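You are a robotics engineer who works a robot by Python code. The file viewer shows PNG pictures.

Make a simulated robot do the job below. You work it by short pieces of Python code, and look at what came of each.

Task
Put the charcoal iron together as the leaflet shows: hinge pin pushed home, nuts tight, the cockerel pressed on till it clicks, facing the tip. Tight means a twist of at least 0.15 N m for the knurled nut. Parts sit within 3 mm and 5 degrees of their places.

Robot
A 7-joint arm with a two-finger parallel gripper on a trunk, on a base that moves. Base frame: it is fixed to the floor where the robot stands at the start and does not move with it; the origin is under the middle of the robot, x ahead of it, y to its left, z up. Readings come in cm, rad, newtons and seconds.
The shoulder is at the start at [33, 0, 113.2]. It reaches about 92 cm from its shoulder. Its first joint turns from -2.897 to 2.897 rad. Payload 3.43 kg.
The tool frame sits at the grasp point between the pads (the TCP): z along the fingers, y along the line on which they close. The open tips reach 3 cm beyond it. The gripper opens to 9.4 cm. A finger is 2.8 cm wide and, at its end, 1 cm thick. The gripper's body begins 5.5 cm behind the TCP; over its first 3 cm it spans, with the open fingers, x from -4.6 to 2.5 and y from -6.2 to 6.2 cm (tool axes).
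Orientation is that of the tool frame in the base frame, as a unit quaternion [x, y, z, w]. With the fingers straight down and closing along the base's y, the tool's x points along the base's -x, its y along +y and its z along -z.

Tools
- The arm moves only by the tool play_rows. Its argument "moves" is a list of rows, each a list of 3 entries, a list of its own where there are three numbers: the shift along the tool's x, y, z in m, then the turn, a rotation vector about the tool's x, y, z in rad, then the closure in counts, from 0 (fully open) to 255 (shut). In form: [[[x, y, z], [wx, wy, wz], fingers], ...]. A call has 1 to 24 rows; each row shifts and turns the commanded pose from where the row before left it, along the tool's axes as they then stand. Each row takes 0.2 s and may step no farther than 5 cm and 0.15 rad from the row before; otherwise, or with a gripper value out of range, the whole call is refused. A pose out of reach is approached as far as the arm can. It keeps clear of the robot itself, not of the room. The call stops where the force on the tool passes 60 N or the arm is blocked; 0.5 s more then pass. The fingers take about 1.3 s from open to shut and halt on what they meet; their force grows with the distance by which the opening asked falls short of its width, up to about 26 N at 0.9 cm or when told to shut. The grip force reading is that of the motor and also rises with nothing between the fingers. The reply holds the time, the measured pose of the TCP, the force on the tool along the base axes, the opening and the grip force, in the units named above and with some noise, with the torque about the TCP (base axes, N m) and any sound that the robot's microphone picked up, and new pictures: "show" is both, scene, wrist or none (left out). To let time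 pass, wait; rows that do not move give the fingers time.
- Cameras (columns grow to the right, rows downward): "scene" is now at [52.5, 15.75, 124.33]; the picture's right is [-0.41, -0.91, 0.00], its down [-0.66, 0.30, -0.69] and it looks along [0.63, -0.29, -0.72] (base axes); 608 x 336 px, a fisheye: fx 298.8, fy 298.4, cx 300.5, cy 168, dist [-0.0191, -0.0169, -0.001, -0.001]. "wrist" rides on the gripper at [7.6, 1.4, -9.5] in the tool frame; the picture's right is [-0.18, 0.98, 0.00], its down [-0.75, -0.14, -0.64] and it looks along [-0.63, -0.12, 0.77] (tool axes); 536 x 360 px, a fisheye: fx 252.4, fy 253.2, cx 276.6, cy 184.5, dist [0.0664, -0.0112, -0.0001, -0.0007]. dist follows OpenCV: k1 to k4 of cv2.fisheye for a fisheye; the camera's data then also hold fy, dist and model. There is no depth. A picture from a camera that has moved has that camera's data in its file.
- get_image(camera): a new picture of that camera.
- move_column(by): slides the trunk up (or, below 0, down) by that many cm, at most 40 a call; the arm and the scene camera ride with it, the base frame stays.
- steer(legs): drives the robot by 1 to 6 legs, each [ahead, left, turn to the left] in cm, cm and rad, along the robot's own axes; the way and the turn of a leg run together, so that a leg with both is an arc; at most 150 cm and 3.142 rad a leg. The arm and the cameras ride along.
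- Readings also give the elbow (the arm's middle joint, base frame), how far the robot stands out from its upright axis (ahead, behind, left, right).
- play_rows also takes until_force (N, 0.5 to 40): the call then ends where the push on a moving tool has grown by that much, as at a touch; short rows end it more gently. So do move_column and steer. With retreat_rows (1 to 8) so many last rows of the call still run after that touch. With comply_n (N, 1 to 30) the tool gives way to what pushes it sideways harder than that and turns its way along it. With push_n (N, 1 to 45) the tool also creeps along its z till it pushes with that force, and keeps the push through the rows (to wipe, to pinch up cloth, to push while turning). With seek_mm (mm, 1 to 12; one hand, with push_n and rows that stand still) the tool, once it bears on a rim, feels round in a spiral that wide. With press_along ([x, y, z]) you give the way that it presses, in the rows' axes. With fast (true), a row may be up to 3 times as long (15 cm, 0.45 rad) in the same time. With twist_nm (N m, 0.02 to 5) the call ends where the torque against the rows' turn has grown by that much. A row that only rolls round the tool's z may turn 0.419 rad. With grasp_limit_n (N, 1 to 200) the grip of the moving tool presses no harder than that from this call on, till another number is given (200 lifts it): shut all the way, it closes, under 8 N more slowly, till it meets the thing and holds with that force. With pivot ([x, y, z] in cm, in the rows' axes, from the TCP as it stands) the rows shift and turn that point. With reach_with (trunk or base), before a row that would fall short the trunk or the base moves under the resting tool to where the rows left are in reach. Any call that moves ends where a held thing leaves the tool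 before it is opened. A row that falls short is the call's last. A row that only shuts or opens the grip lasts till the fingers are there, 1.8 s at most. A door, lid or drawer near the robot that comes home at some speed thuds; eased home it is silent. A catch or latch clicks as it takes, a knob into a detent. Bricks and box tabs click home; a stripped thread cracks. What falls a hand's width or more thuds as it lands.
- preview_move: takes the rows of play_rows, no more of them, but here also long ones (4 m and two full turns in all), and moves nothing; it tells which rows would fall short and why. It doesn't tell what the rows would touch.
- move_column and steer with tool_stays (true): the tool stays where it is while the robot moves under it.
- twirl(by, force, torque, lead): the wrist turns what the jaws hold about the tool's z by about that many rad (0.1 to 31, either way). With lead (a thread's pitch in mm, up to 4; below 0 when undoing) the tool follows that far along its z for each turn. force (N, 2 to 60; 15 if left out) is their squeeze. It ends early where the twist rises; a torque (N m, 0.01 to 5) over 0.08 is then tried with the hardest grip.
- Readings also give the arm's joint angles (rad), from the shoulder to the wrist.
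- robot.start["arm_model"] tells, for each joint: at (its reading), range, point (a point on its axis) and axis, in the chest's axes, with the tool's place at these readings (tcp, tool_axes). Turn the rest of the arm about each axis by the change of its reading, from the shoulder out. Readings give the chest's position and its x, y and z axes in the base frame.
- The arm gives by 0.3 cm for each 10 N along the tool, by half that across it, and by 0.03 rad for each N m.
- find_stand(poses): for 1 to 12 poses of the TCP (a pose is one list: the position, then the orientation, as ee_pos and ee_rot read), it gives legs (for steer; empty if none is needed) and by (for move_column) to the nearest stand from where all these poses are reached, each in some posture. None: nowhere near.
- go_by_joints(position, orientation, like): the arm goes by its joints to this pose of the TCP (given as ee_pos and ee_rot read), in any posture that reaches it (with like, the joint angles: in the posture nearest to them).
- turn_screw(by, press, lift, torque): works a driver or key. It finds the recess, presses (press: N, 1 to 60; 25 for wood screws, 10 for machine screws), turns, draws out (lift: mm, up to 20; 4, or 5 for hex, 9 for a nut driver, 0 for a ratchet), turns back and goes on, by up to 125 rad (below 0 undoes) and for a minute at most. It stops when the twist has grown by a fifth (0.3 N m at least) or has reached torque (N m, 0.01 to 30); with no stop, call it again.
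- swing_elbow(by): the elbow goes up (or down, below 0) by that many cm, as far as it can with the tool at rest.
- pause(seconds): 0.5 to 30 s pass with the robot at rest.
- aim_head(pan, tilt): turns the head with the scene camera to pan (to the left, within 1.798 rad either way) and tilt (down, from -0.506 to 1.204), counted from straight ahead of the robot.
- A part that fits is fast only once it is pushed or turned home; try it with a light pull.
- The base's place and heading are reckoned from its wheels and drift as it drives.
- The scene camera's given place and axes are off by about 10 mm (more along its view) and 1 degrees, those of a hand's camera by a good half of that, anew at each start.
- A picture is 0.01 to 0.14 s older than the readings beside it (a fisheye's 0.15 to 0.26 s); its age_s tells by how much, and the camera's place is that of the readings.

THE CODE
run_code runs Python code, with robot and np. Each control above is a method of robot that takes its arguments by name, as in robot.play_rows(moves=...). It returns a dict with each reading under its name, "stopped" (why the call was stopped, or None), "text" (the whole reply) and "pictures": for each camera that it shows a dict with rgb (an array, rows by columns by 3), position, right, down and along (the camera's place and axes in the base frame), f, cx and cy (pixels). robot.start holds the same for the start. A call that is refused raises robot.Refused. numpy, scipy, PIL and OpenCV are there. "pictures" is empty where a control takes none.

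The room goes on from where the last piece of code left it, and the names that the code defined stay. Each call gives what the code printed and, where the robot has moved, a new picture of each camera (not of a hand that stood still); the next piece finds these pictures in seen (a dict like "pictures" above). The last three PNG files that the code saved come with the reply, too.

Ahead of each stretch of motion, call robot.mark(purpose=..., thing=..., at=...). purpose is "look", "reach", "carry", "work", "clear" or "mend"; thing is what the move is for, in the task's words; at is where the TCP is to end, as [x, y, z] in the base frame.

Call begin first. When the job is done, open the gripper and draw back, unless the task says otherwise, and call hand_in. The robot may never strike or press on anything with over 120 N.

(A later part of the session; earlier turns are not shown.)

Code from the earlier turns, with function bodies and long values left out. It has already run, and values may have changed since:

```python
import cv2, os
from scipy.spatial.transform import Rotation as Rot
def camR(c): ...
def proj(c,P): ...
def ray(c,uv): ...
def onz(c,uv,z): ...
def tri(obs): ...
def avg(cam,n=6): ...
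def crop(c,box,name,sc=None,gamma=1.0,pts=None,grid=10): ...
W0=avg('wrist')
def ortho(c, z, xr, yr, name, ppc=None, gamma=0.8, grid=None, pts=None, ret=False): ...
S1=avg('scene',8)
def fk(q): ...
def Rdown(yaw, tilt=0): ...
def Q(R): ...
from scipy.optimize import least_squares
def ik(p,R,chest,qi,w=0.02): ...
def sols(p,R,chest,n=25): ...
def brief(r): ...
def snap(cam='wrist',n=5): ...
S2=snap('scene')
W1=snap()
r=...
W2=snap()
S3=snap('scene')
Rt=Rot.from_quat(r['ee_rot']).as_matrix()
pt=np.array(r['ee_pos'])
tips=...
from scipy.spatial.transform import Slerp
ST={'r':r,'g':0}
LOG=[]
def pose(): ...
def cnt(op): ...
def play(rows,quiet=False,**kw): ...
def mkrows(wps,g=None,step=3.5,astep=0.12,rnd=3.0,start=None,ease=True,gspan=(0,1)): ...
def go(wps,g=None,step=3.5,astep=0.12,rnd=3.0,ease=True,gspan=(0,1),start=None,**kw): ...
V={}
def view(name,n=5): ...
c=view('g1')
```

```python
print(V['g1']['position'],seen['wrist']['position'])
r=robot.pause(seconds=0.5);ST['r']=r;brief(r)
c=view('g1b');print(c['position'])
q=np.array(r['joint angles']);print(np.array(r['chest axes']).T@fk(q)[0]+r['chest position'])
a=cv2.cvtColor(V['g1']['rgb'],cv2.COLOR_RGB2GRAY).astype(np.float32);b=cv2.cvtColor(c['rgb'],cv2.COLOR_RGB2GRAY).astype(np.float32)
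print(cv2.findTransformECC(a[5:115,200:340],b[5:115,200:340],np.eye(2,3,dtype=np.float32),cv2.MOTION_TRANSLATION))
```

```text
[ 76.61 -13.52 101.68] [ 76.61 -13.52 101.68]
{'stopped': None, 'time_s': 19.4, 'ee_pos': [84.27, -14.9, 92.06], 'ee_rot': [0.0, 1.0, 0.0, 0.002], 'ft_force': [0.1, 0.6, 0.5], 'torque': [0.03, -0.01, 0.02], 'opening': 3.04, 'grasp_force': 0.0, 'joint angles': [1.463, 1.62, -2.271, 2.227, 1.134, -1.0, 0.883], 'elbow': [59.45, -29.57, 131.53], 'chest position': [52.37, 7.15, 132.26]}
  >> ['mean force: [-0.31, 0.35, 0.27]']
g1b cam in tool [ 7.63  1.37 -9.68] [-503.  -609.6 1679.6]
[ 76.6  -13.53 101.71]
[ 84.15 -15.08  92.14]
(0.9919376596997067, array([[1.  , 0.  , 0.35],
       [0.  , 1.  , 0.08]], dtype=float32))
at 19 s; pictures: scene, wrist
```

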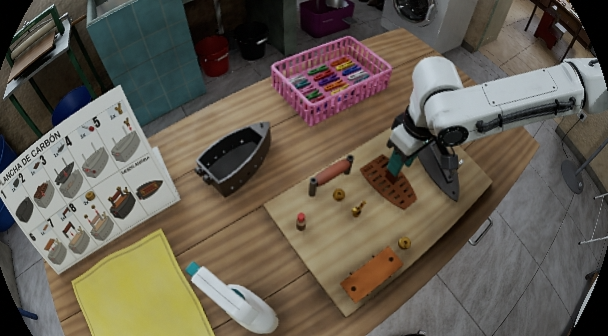

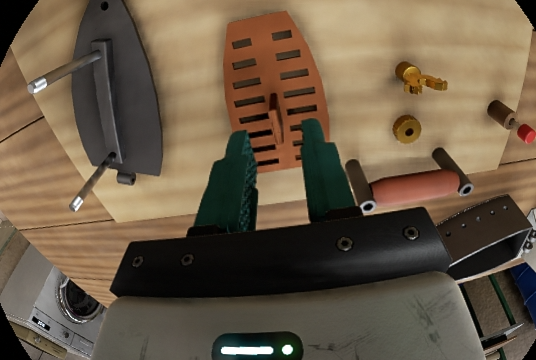

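```python
Rs=[c['ee'][1].T@camR(c) for c in V.values()]
RN=Rot.from_matrix(np.array(Rs)).mean().as_matrix();TN=np.array([7.65,1.44,-9.54])
print([np.round(1000*Rot.from_matrix(RN.T@x).as_rotvec(),1) for x in Rs])
HE=np.zeros(6)
def toolof(c):
    R=Rot.from_matrix(camR(c)).as_matrix()@RN.T;return np.array(c['position'])-R@TN,R
def mkcam(c,p,R,he=None):
    he=HE if he is None else he
    d=dict(c);Rc=R@Rot.from_rotvec(he[3:]).as_matrix()@RN
    d['position']=p+R@(TN+he[:3]);d['right'],d['down'],d['along']=Rc.T;return d
def C(n,he=None):
    c=V[n] if isinstance(n,str) else n
    return mkcam(c,*toolof(c),he)
def CT(n,he=None): return mkcam(V[n],np.zeros(3),np.eye(3),he)
FO=[(1,-4.7,(196,139.5)),(1,4.7,(355.3,112.5)),(-1,-4.7,(210.5,173.5)),(-1,4.7,(356,153)),(1,-1.52,(245.7,129.5)),(1,1.52,(301,120.5)),(-1,-1.52,(256.5,167))]
def fres(he,w,dy):
    c=CT('W2',he);return np.concatenate([proj(c,[s*w,y+np.sign(y)*dy,3])-uv for s,y,uv in FO])
s=least_squares(lambda x:np.r_[fres(x[:6],x[6],x[7])/.6,x[:3]/.4,x[3:6]/.007,(x[6]-1.35)/.1,x[7]/.05],np.r_[np.zeros(6),1.35,0])
print(s.x[:3],s.x[3:6]*1000,s.x[6:],s.fun[:14]*.6);HE=s.x[:6].copy()
def gray(c): return cv2.cvtColor(c['rgb'],cv2.COLOR_RGB2GRAY).astype(np.float32)
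def patch(c,P,h,res=0.04):
    g=np.arange(-round(h/res),round(h/res)+1)*res;X,Y=np.meshgrid(g,g,indexing='ij')
    uv=proj(c,np.stack([P[0]+X,P[1]+Y,P[2]+0*X],-1)).astype(np.float32)
    return cv2.remap(gray(c),uv[...,0],uv[...,1],cv2.INTER_CUBIC),uv
def match(ca,cb,P,h=.8,srch=.5,res=.04,thr=.85):
    A,_=patch(ca,P,h,res);B,uv=patch(cb,P,h+srch,res)
    if uv.min()<0 or uv[...,0].max()>535 or uv[...,1].max()>359: return None
    m=cv2.matchTemplate(B,A,cv2.TM_CCOEFF_NORMED);i,j=np.unravel_index(m.argmax(),m.shape)
    if m[i,j]<thr or min(i,j)==0 or max(i,j)==m.shape[0]-1: return None
    f=lambda a,b,c:.5*(a-c)/(a-2*b+c)
    o=(np.array([i+f(*m[i-1:i+2,j]),j+f(*m[i,j-1:j+2])])-(m.shape[0]-1)/2)*res
    return proj(cb,P+np.r_[o,0])
F={}
def addf(name,vn,uv,z,h=.8): F[name]={'ref':vn,'obs':{vn:np.array(uv,float)},'P':onz(C(vn),uv,z),'h':h}
def track(vns,names=None,thr=.85,srch=.5):
    for n in (names or F):
        f=F[n]
        if f.get('ref') is None: continue
        P=onz(C(f['ref']),f['obs'][f['ref']],f['P'][2])
        for vn in vns:
            if vn==f['ref']: continue
            uv=match(C(f['ref']),C(vn),P,f['h'],thr=thr,srch=srch)
            if uv is not None: f['obs'][vn]=uv
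            else: f['obs'].pop(vn,None)
        if len(f['obs'])>1: f['P']=tri([(C(k),u) for k,u in f['obs'].items()])[0]
def showf(names=None):
    for n in (names or F):
        f=F[n]
        if len(f['obs'])>1:
            P,e=tri([(C(k),u) for k,u in f['obs'].items()]);print(n,P,' '.join('%s(%.1f,%.1f)'%(k,*x) for k,x in zip(f['obs'],e)))
for i,uv in enumerate([(241,43),(281,34.5),(243,63),(287,54.5),(245.5,82.5),(293,73.5),(248.5,101),(298,92),(301,109.5)]): addf('slot%d'%i,'g1b',uv,81.2,1.4)
addf('nutA','g1b',(409,131),81.3,.8);addf('handleL','g1b',(467,188),86,.7);addf('handleR','g1b',(368,206.5),86,.7);addf('bcFR','g1b',(116,223),80,1.5);addf('lidhole','g1b',(105,6),81.3,.6)
track(['W1','W2']);track(['W1','W2']);showf()
print(tri([(C('W2'),(281.5,61.3)),(C('g1b'),(272,109))]),tri([(C('W2'),(285.3,84.7)),(C('g1b'),(279,143.5))]))
ortho(C('g1b'),81.2,(75,94),(-22,-8),'a.png')
```

```text
[array([-0.3,  1.9, -2.6]), array([-1.6,  1.5,  1.8]), array([ 1. , -1.6,  0.4]), array([ 0.9, -1.8,  0.5])]
[ 0.06 -0.   -0.49] [ 3.76 -0.88 -3.66] [1.36 0.06] [-0.17 -0.25  0.32  0.32 -0.09  0.66 -0.04 -0.49  0.35  0.01 -0.57 -0.05  0.19 -0.13]
slot0 [ 78.97 -16.79  82.25] g1b(-0.2,-0.2) W2(0.1,0.1)
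slot1 [ 79.02 -13.75  81.81] g1b(-0.1,0.1) W1(0.0,-0.0)
slot2 [ 80.54 -17.03  82.21] g1b(-0.3,-0.2) W2(0.2,0.1)
slot3 [ 80.53 -13.59  82.31] g1b(-0.5,-0.1) W2(0.3,0.1)
slot4 [ 82.11 -17.22  82.29] g1b(-0.5,-0.2) W2(0.3,0.2)
slot5 [ 82.07 -13.38  82.43] g1b(-0.5,-0.0) W2(0.3,0.0)
slot6 [ 83.77 -17.4   82.04] g1b(-0.5,-0.6) W2(0.4,0.2) W1(-0.0,0.1)
slot7 [ 83.71 -13.22  82.32] g1b(-0.5,-0.0) W2(0.3,0.0)
nutA [88.63 -3.45 82.67] g1b(-0.7,0.4) W2(0.5,-0.3)
(array([ 83.47, -15.24,  85.54]), [array([0.2, 0. ]), array([-0.3, -0.1])]) (array([ 86.1 , -15.25,  85.97]), [array([0.4, 0.1]), array([-0.6, -0.1])])
at 19 s; pictures: a.png
```

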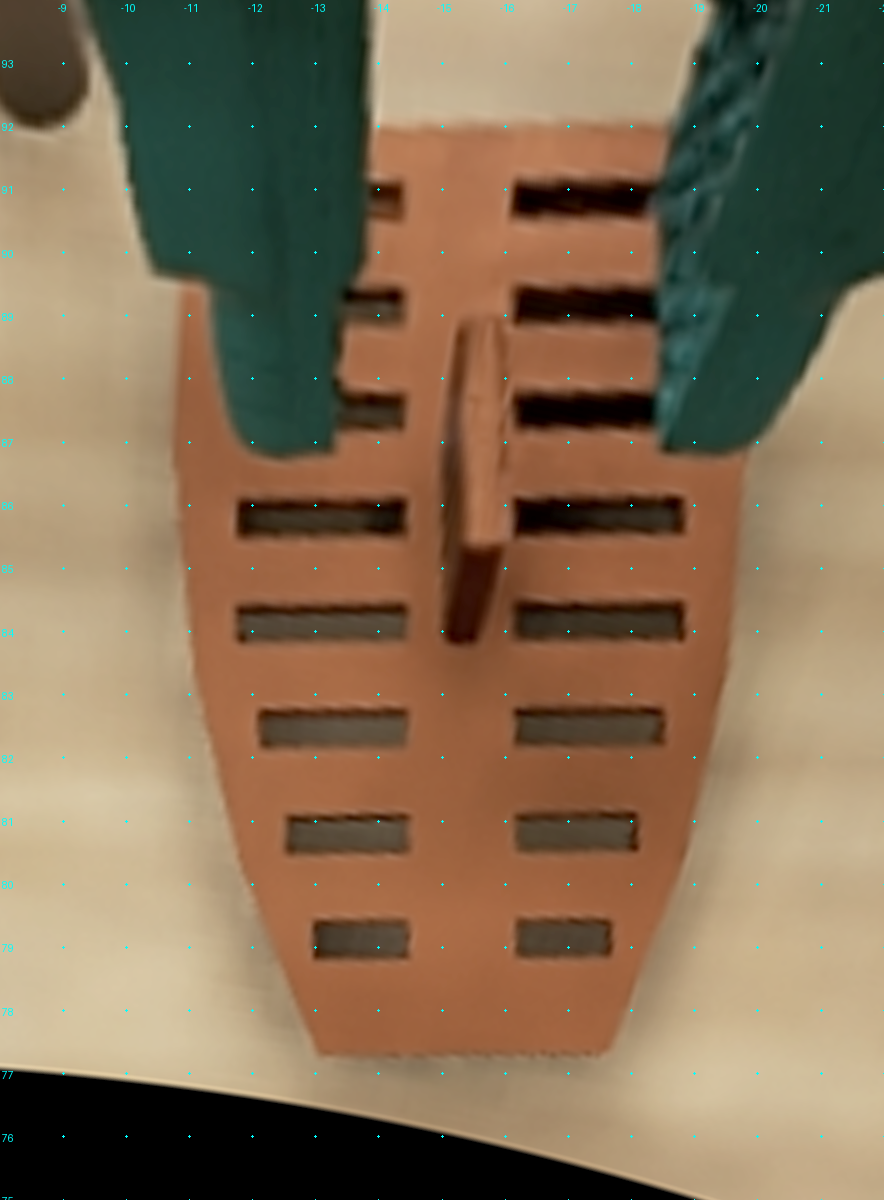

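```python
def addm(name,obs):
    F[name]={'ref':None,'obs':{k:np.array(u,float) for k,u in obs.items()}};F[name]['P']=tri([(C(k),u) for k,u in obs.items()])[0]
for i in range(9): F['slot%d'%i]['P'][2]=81.8
track(['W1','W2'],['slot%d'%i for i in range(9)],thr=.75,srch=.7)
addm('gFL',{'W2':(252.2,8.2),'W1':(318.3,111),'g1b':(227.3,22.6)})
addm('gFR',{'W2':(289.7,1),'W1':(336,109),'g1b':(285.7,10)})
addm('gRL',{'W2':(263.5,116.7),'W1':(317.7,157.3)});addm('gRR',{'W2':(318.5,107.2),'W1':(344,153.5)})
addm('handleR',{'W2':(347.2,132),'W1':(357.3,167),'g1b':(368,206.3)})
F['handleL']['P'][2]=F['handleR']['P'][2];F['bcFR']['P'][2]=80.6
track(['W2'],['handleL'],thr=.7);track(['W1','W2'],['bcFR'],thr=.7,srch=1)
showf()
DP={}
def BA(vns,src='cam',sp=.03,sr=.0007,verbose=True,fix=False,names=None):
    fs=[n for n in (names or F) if sum(k in vns for k in F[n]['obs'])>1]
    base={}
    for k in vns:
        a=toolof(V[k]);b=V[k]['ee']
        base[k]=a if src=='cam' else b if src=='ee' else ((a[0]+b[0])/2,Rot.from_matrix(np.array([a[1],b[1]])).mean().as_matrix())
    idx={k:[i for i,n in enumerate(fs) if k in F[n]['obs']] for k in vns}
    ob={k:np.array([F[fs[i]]['obs'][k] for i in idx[k]]) for k in vns}
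    nv=len(vns)
    def f(x,split=False):
        he=x[:6];d=x[8:8+6*nv].reshape(-1,6);P=x[8+6*nv:].reshape(-1,3);o=[]
        for j,k in enumerate(vns):
            if not idx[k]: continue
            c=mkcam(V[k],base[k][0]+d[j,:3],Rot.from_rotvec(d[j,3:]).as_matrix()@base[k][1],he)
            o.append((proj(c,P[idx[k]])-ob[k]).ravel()/.3)
        o=np.concatenate(o)
        if split: return o
        return np.r_[o,fres(he,x[6],x[7])/.6,he[:3]/.4,he[3:]/.007,(x[6]-1.35)/.1,x[7]/.05,(d[:,:3]/sp).ravel(),(d[:,3:]/sr).ravel()]
    s=least_squares(f,np.r_[HE,1.35,0,np.zeros(6*nv),np.ravel([F[n]['P'] for n in fs])],loss='soft_l1',f_scale=2,x_scale='jac')
    x=s.x
    if verbose:
        print(src,'cost',round(s.cost,1),'rms',round(.3*np.sqrt(np.mean(f(x,1)**2)),2),'he',x[:3],x[3:6]*1000,x[6:8])
        for j,k in enumerate(vns): print('   ',k,x[8+6*j:11+6*j],1000*x[11+6*j:14+6*j])
    return x,dict(zip(fs,x[8+6*nv:].reshape(-1,3)))
for src in ('cam','ee','mean'):
    x,PP=BA(['W1','W2','g1b'],src);print(PP['slot0'],PP['slot7'],PP['gRL'],PP.get('bcFR'))
```

```text
slot0 [ 79.01 -16.85  81.91] g1b(-0.2,-0.3) W2(-0.1,0.4) W1(0.1,-0.1)
slot1 [ 79.02 -13.75  81.81] g1b(-0.1,0.1) W1(0.0,-0.0)
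slot2 [ 80.55 -17.03  82.03] g1b(-0.0,-0.5) W2(0.3,0.1) W1(-0.1,0.1)
slot3 [ 80.58 -13.58  81.95] g1b(-0.4,-0.4) W2(0.4,0.1) W1(-0.0,0.0)
slot4 [ 82.17 -17.25  81.96] g1b(-0.2,-0.7) W2(0.3,0.2) W1(-0.1,0.1)
slot5 [ 82.18 -13.38  81.89] g1b(-0.5,-0.5) W2(0.3,0.2) W1(0.0,0.1)
slot6 [ 83.77 -17.4   82.03] g1b(-0.5,-0.6) W2(0.4,0.2) W1(-0.0,0.1)
slot7 [ 83.79 -13.2   81.97] g1b(-0.4,-0.5) W2(0.4,0.1) W1(-0.0,0.1)
slot8 [ 85.38 -13.18  82.05] g1b(-0.4,-0.3) W1(-0.0,0.1) W2(0.4,0.0)
nutA [88.63 -3.45 82.67] g1b(-0.7,0.4) W2(0.5,-0.3)
handleL [92.21  0.97 87.62] g1b(-0.9,0.6) W2(0.7,-0.5)
handleR [92.29 -8.83 87.68] W2(0.7,-0.6) W1(0.2,0.3) g1b(-1.6,-0.1)
bcFR [ 97.02 -41.24  81.11] g1b(0.2,0.2) W1(-0.0,0.0) W2(-0.1,-0.2)
gFL [ 77.29 -17.59  81.22] W2(-0.3,0.1) W1(0.1,-0.0) g1b(0.2,-0.1)
gFR [ 77.25 -13.06  81.56] W2(0.5,-0.2) W1(-0.2,0.1) g1b(-0.1,-0.1)
gRL [ 91.37 -19.09  81.78] W2(0.1,-0.2) W1(-0.1,0.1)
gRR [ 91.24 -11.42  81.84] W2(0.4,-0.2) W1(-0.2,0.1)
cam cost 23.1 rms 0.19 he [ 0.1  -0.03 -0.49] [ 0.53 -3.21 -2.02] [1.36 0.07]
    W1 [ 0.01 -0.   -0.  ] [-0.03 -0.11 -0.25]
    W2 [-0.02  0.03  0.02] [0.14 0.14 0.71]
    g1b [ 0.01 -0.02 -0.02] [-0.03 -0.06 -0.51]
[ 78.98 -16.74  82.37] [ 83.69 -13.18  82.45] [ 91.26 -18.99  82.16] [ 96.98 -41.18  81.11]
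ee cost 28.1 rms 0.18 he [ 0.06 -0.12 -0.53] [-5.42  0.02 -2.6 ] [1.36 0.07]
    W1 [ 0.01 -0.01  0.  ] [-0.18 -0.28 -0.16]
    W2 [-0.05  0.07  0.01] [0.53 0.44 0.78]
    g1b [ 0.04 -0.05 -0.01] [-0.14 -0.14 -0.75]
[ 79.   -16.66  82.16] [ 83.75 -13.07  82.18] [ 91.43 -18.93  81.75] [ 97.17 -41.27  80.62]
mean cost 24.6 rms 0.19 he [ 0.08 -0.08 -0.51] [-2.52 -1.53 -2.2 ] [1.36 0.07]
    W1 [ 0.01 -0.01  0.  ] [-0.11 -0.2  -0.21]
    W2 [-0.03  0.04  0.01] [0.34 0.3  0.75]
    g1b [ 0.02 -0.03 -0.01] [-0.09 -0.1  -0.62]
[ 78.99 -16.7   82.26] [ 83.72 -13.13  82.31] [ 91.34 -18.96  81.95] [ 97.08 -41.22  80.86]
at 19 s; pictures: none, as the robot has not moved
```

```python
def eepose():
    r=ST['r'];return np.array(r['ee_pos'],float),Rot.from_quat(r['ee_rot']).as_matrix()
def pose(): return toolof(robot.get_image(camera='wrist')['pictures']['wrist'])
def yawof(R): return np.degrees(np.arctan2(R[1,0],R[0,0]))%360
def view(name,n=5):
    c=snap('wrist',n);c['ee']=eepose();c['open']=ST['r']['opening'];V[name]=c
    p,R=toolof(c);print(name,'tcp(cam)',p,'yaw %.2f'%yawof(R),'z',np.round(R[:2,2]*1000,1),'ee-cam',c['ee'][0]-p)
    return c
def grip(g,**kw): return play([[[0,0,0],[0,0,0],g]],**kw)
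go([([85.0,-15.25,88.5],Rdown(180)),([85.0,-15.25,86.0],None)],step=2.0,rnd=1)
c=view('g2')
crop(c,(170,0,380,235),'a.png',sc=5,gamma=.7)
```

```text
{'stopped': None, 'time_s': 20.9, 'ee_pos': [84.87, -15.42, 85.86], 'ee_rot': [0.001, 1.0, 0.0, 0.0], 'ft_force': [1.0, -0.9, -0.4], 'torque': [0.04, 0.0, 0.02], 'opening': 3.04, 'grasp_force': 0.1, 'joint angles': [1.456, 1.449, -2.311, 2.079, 1.037, -1.018, 0.833], 'elbow': [59.53, -28.65, 125.31], 'chest position': [52.37, 7.15, 132.28]}
  >> ["joints allow a turn about the tool's z of: [3.142, -4.014]"]
g2 tcp(cam) [ 84.83 -15.27  85.73] yaw 180.04 z [ 0.8 -1.7] ee-cam [ 0.04 -0.15  0.13]
at 21 s; pictures: scene, wrist, a.png
```

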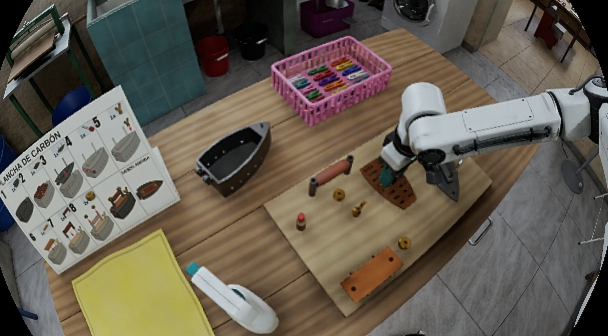

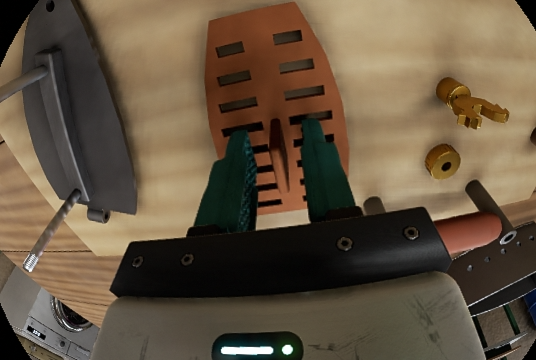

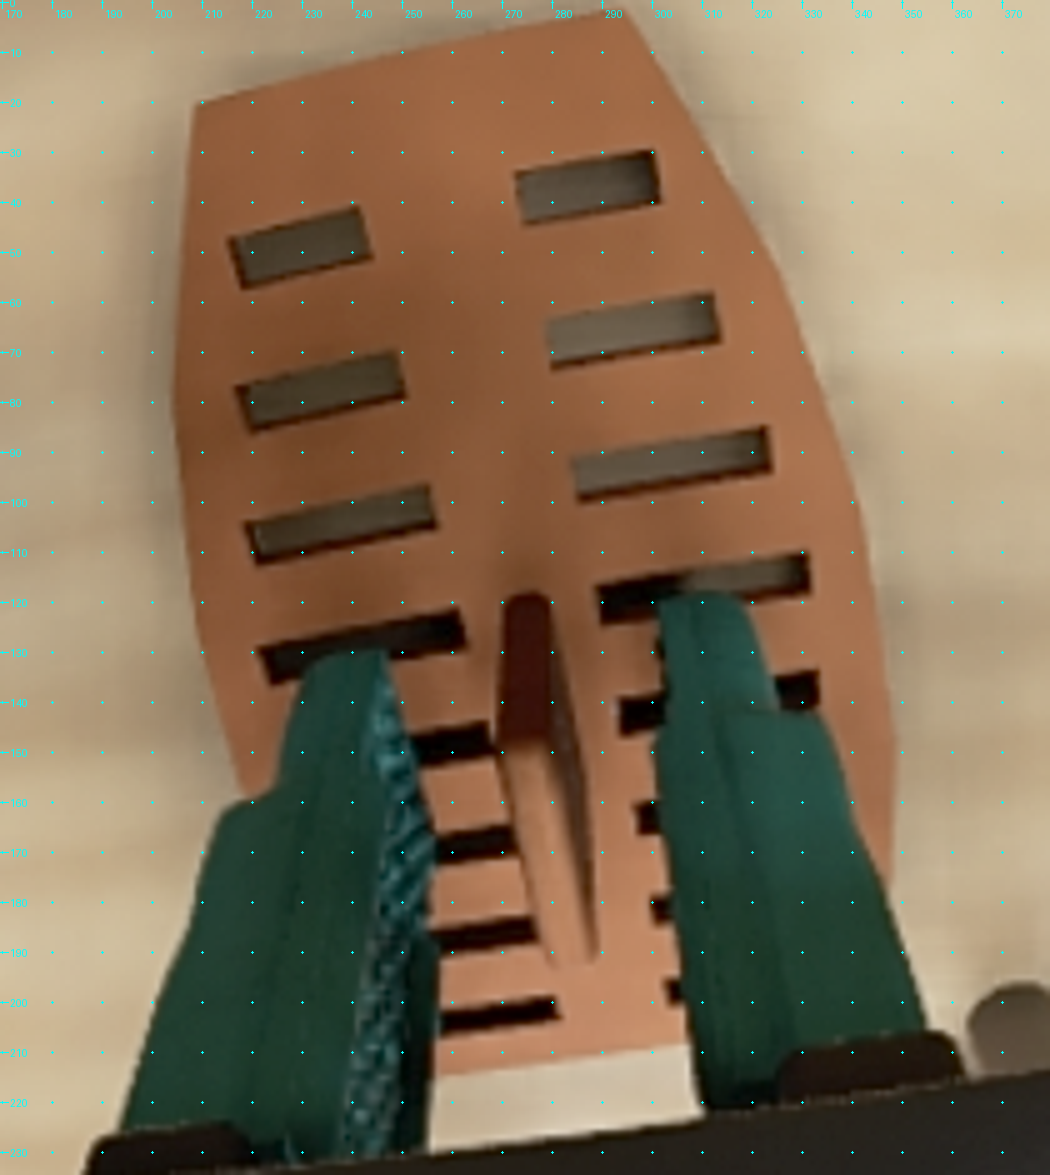

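```python
r=grip(255)
c=view('g3')
robot.mark(purpose='carry',thing='grate',at=[110,11,86.5])
go([([84.9,-15.2,96],None),([99,4,101],Rdown(262))],rnd=4)
c=view('b1');S4=snap('scene')
```

```text
{'stopped': None, 'time_s': 21.8, 'ee_pos': [84.95, -15.37, 85.76], 'ee_rot': [0.001, 1.0, 0.0, 0.0], 'ft_force': [-0.3, 1.4, 1.2], 'torque': [-0.05, -0.17, 0.08], 'opening': 1.03, 'grasp_force': 26.3, 'joint angles': [1.456, 1.447, -2.311, 2.079, 1.037, -1.018, 0.833], 'elbow': [59.63, -28.57, 125.09], 'chest position': [52.37, 7.16, 132.28]}
  >> ['mean force: [-0.15, 0.85, -0.12]', "joints allow a turn about the tool's z of: [3.142, -4.014]"]
g3 tcp(cam) [ 84.93 -15.29  85.76] yaw 179.99 z [ 1.2 -0.3] ee-cam [ 0.02 -0.08  0.  ]
{'stopped': None, 'time_s': 25.8, 'ee_pos': [99.5, 3.9, 101.12], 'ee_rot': [-0.656, 0.754, -0.001, 0.0], 'ft_force': [0.0, 0.1, -3.6], 'torque': [0.0, 0.02, -0.02], 'opening': 1.03, 'grasp_force': 26.1, 'joint angles': [0.894, 1.698, -1.993, 2.063, 1.484, -1.14, -0.267], 'elbow': [78.54, -19.6, 135.74], 'chest position': [52.52, 7.15, 132.59]}
  >> ["joints allow a turn about the tool's z of: [3.316, -2.618]"]
b1 tcp(cam) [ 99.44   3.94 101.12] yaw 262.18 z [-0.4 -1. ] ee-cam [ 0.06 -0.04 -0.  ]
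at 26 s; pictures: scene, wrist
```

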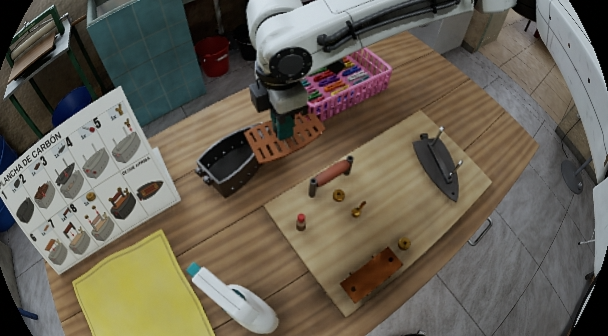

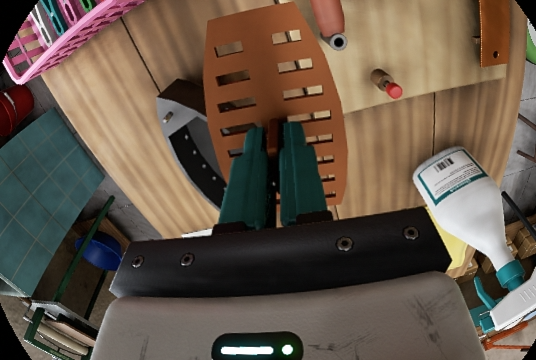

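```python
crop(V['b1'],(145,70,235,215),'a.png',sc=8,gamma=.6)
crop(V['g1b'],(430,175,536,275),'b.png',sc=10,gamma=.6)
crop(V['W2'],(415,140,515,230),'c.png',sc=11,gamma=.6)
```

```text
at 26 s; pictures: a.png, b.png, c.png
```

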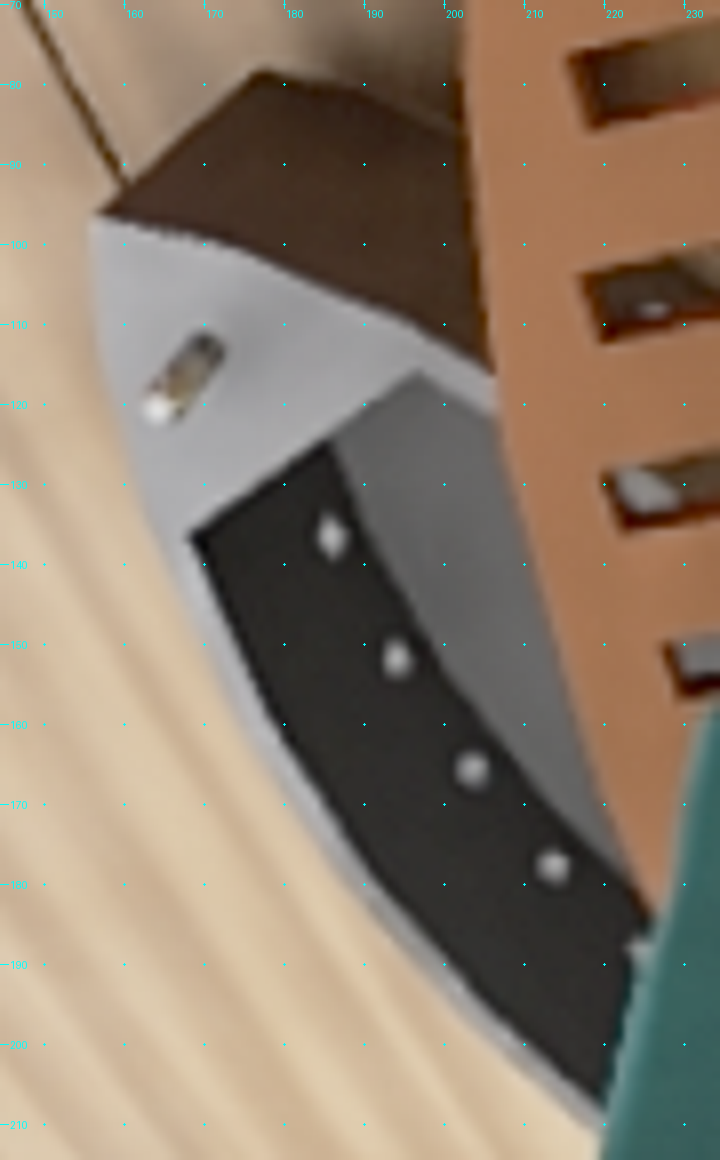

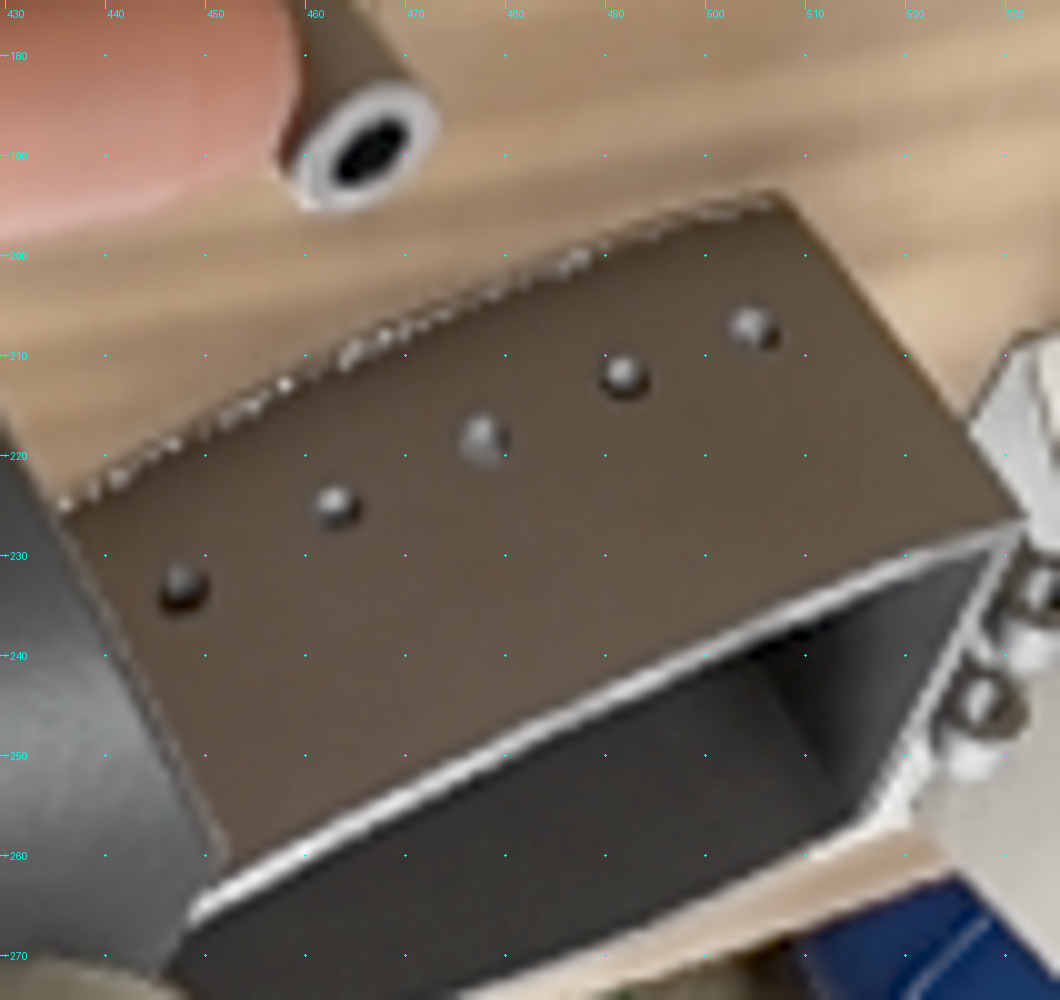

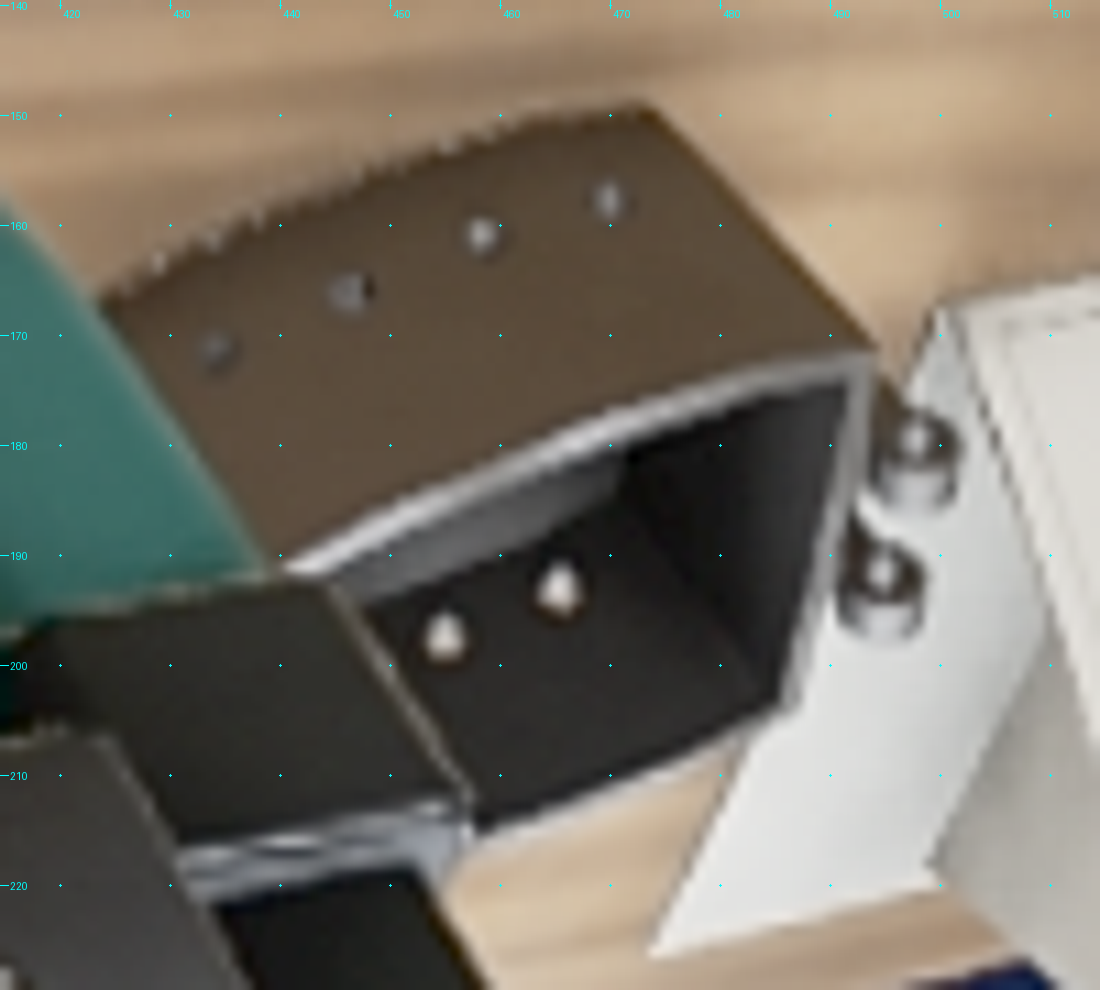

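```python
crop(S2,(185,110,285,205),'a.png',sc=11,gamma=.6)
crop(S1,(292,128,400,195),'b.png',sc=12,gamma=.6)
crop(V['b1'],(310,0,536,135),'c.png',sc=6,gamma=.7)
```

```text
at 26 s; pictures: a.png, b.png, c.png
```

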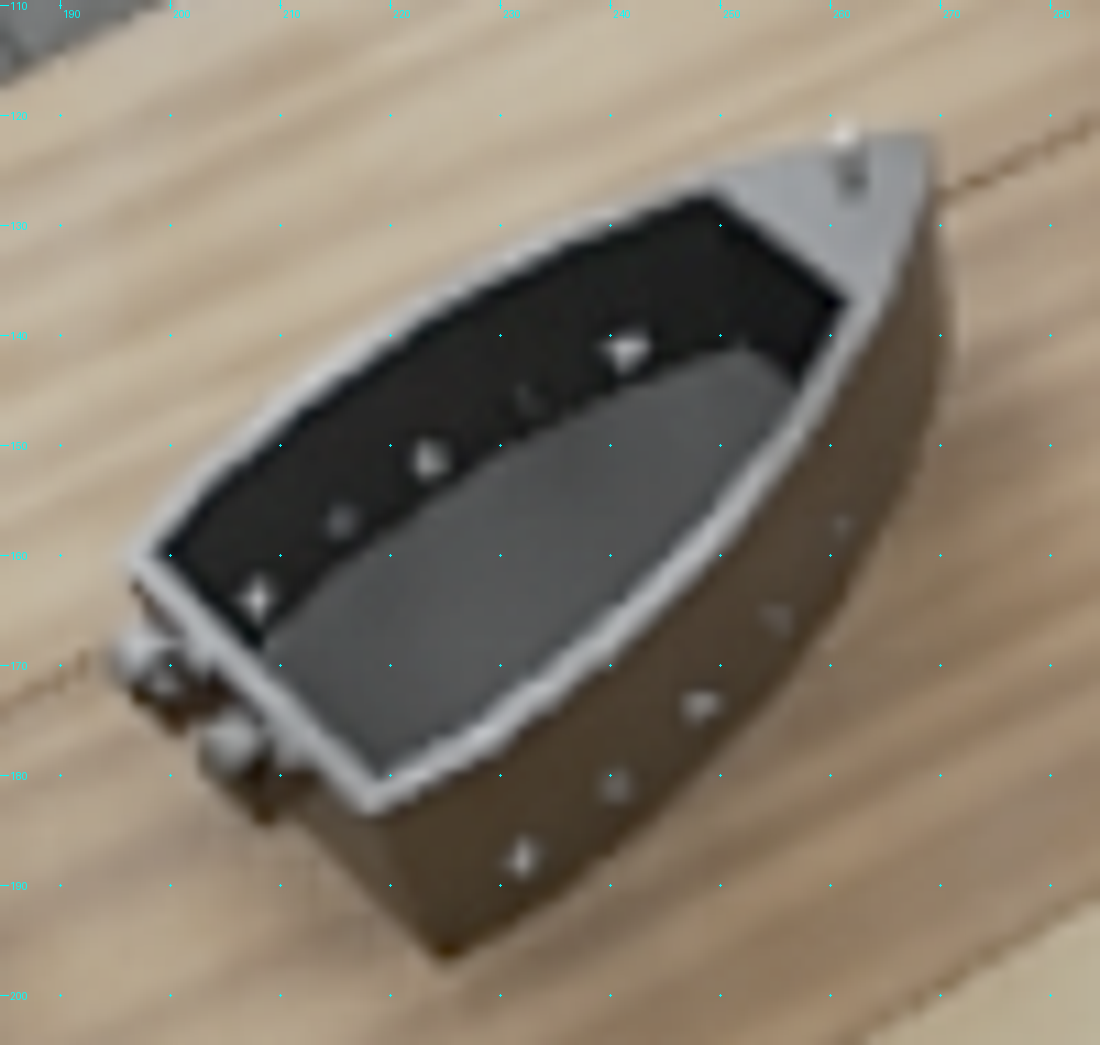

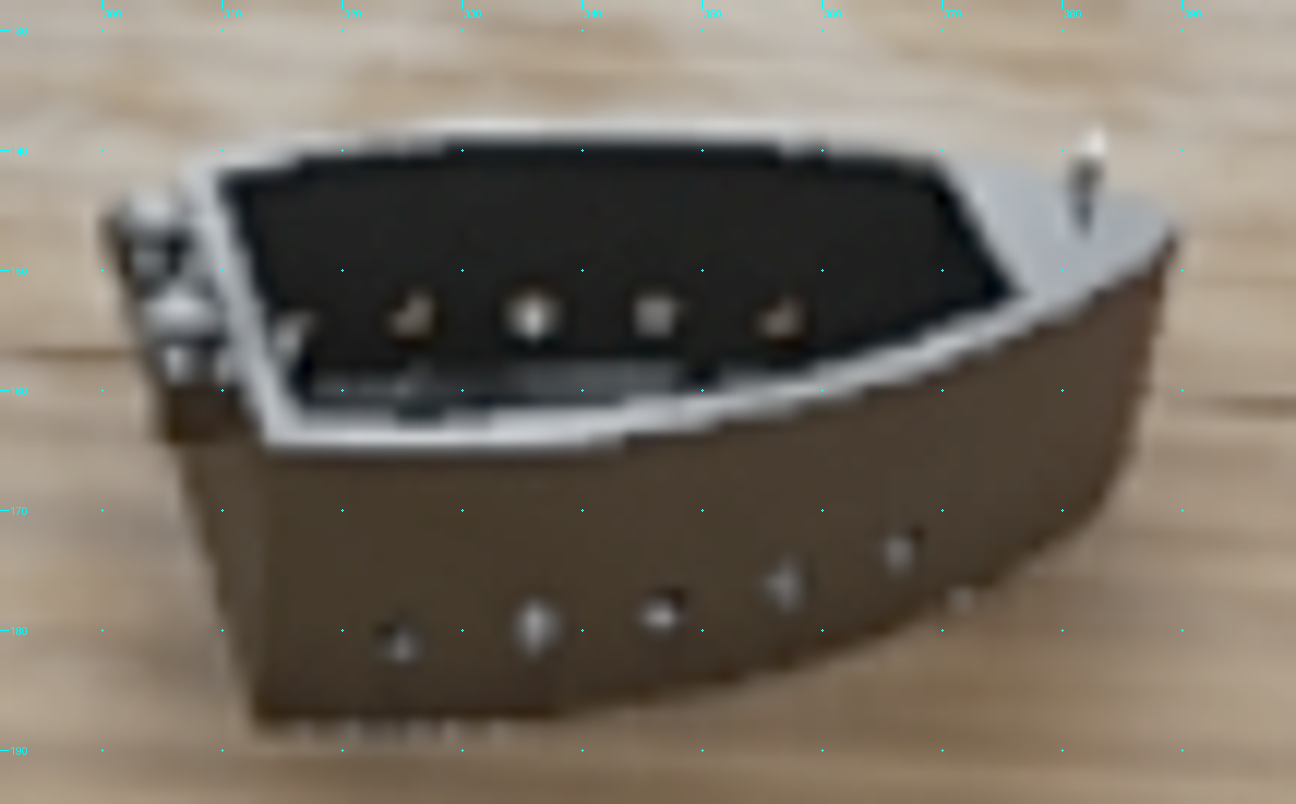

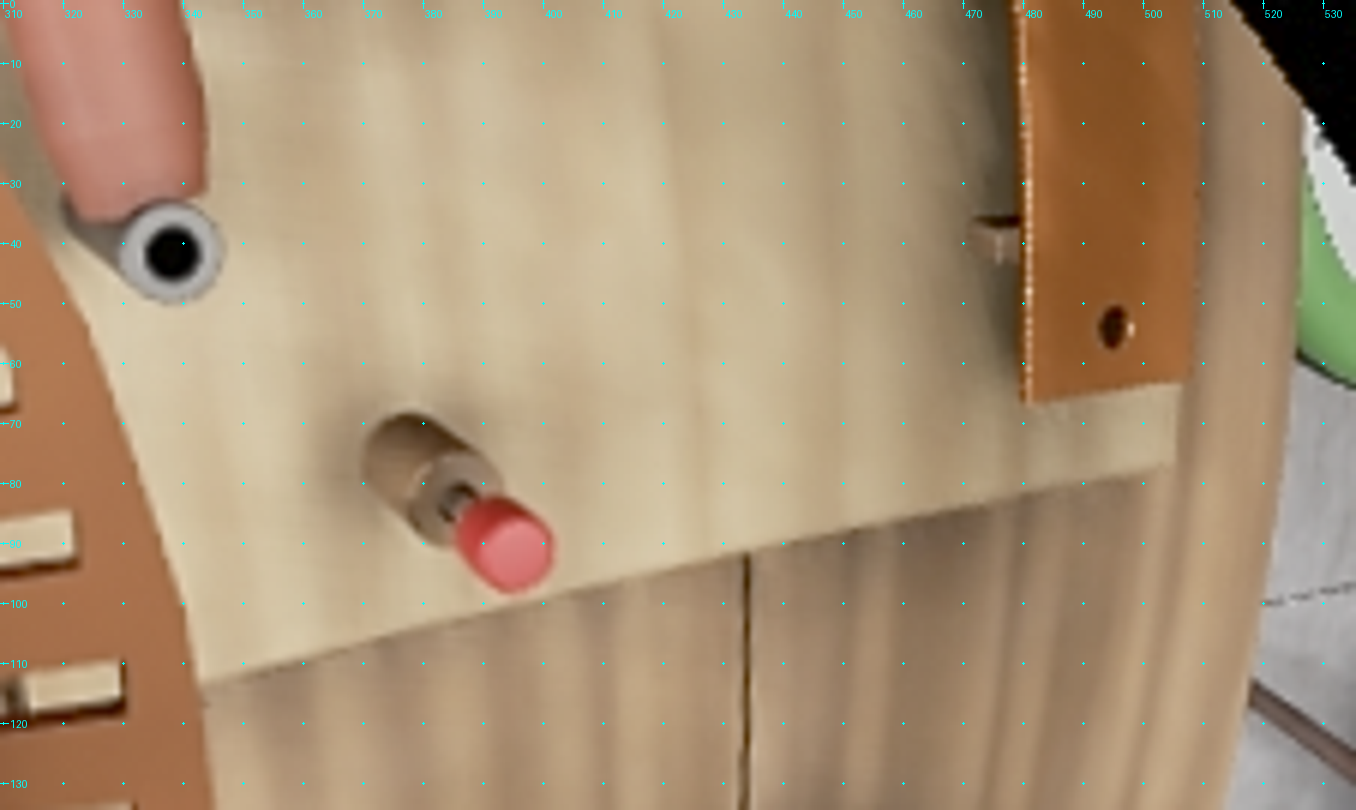

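```python
crop(S2,(255,140,425,325),'a.png',sc=7,gamma=.8)
crop(S2,(355,100,505,220),'b.png',sc=8,gamma=.8)
crop(V['W2'],(325,15,490,150),'c.png',sc=8,gamma=.8)
```

```text
at 26 s; pictures: a.png, b.png, c.png
```

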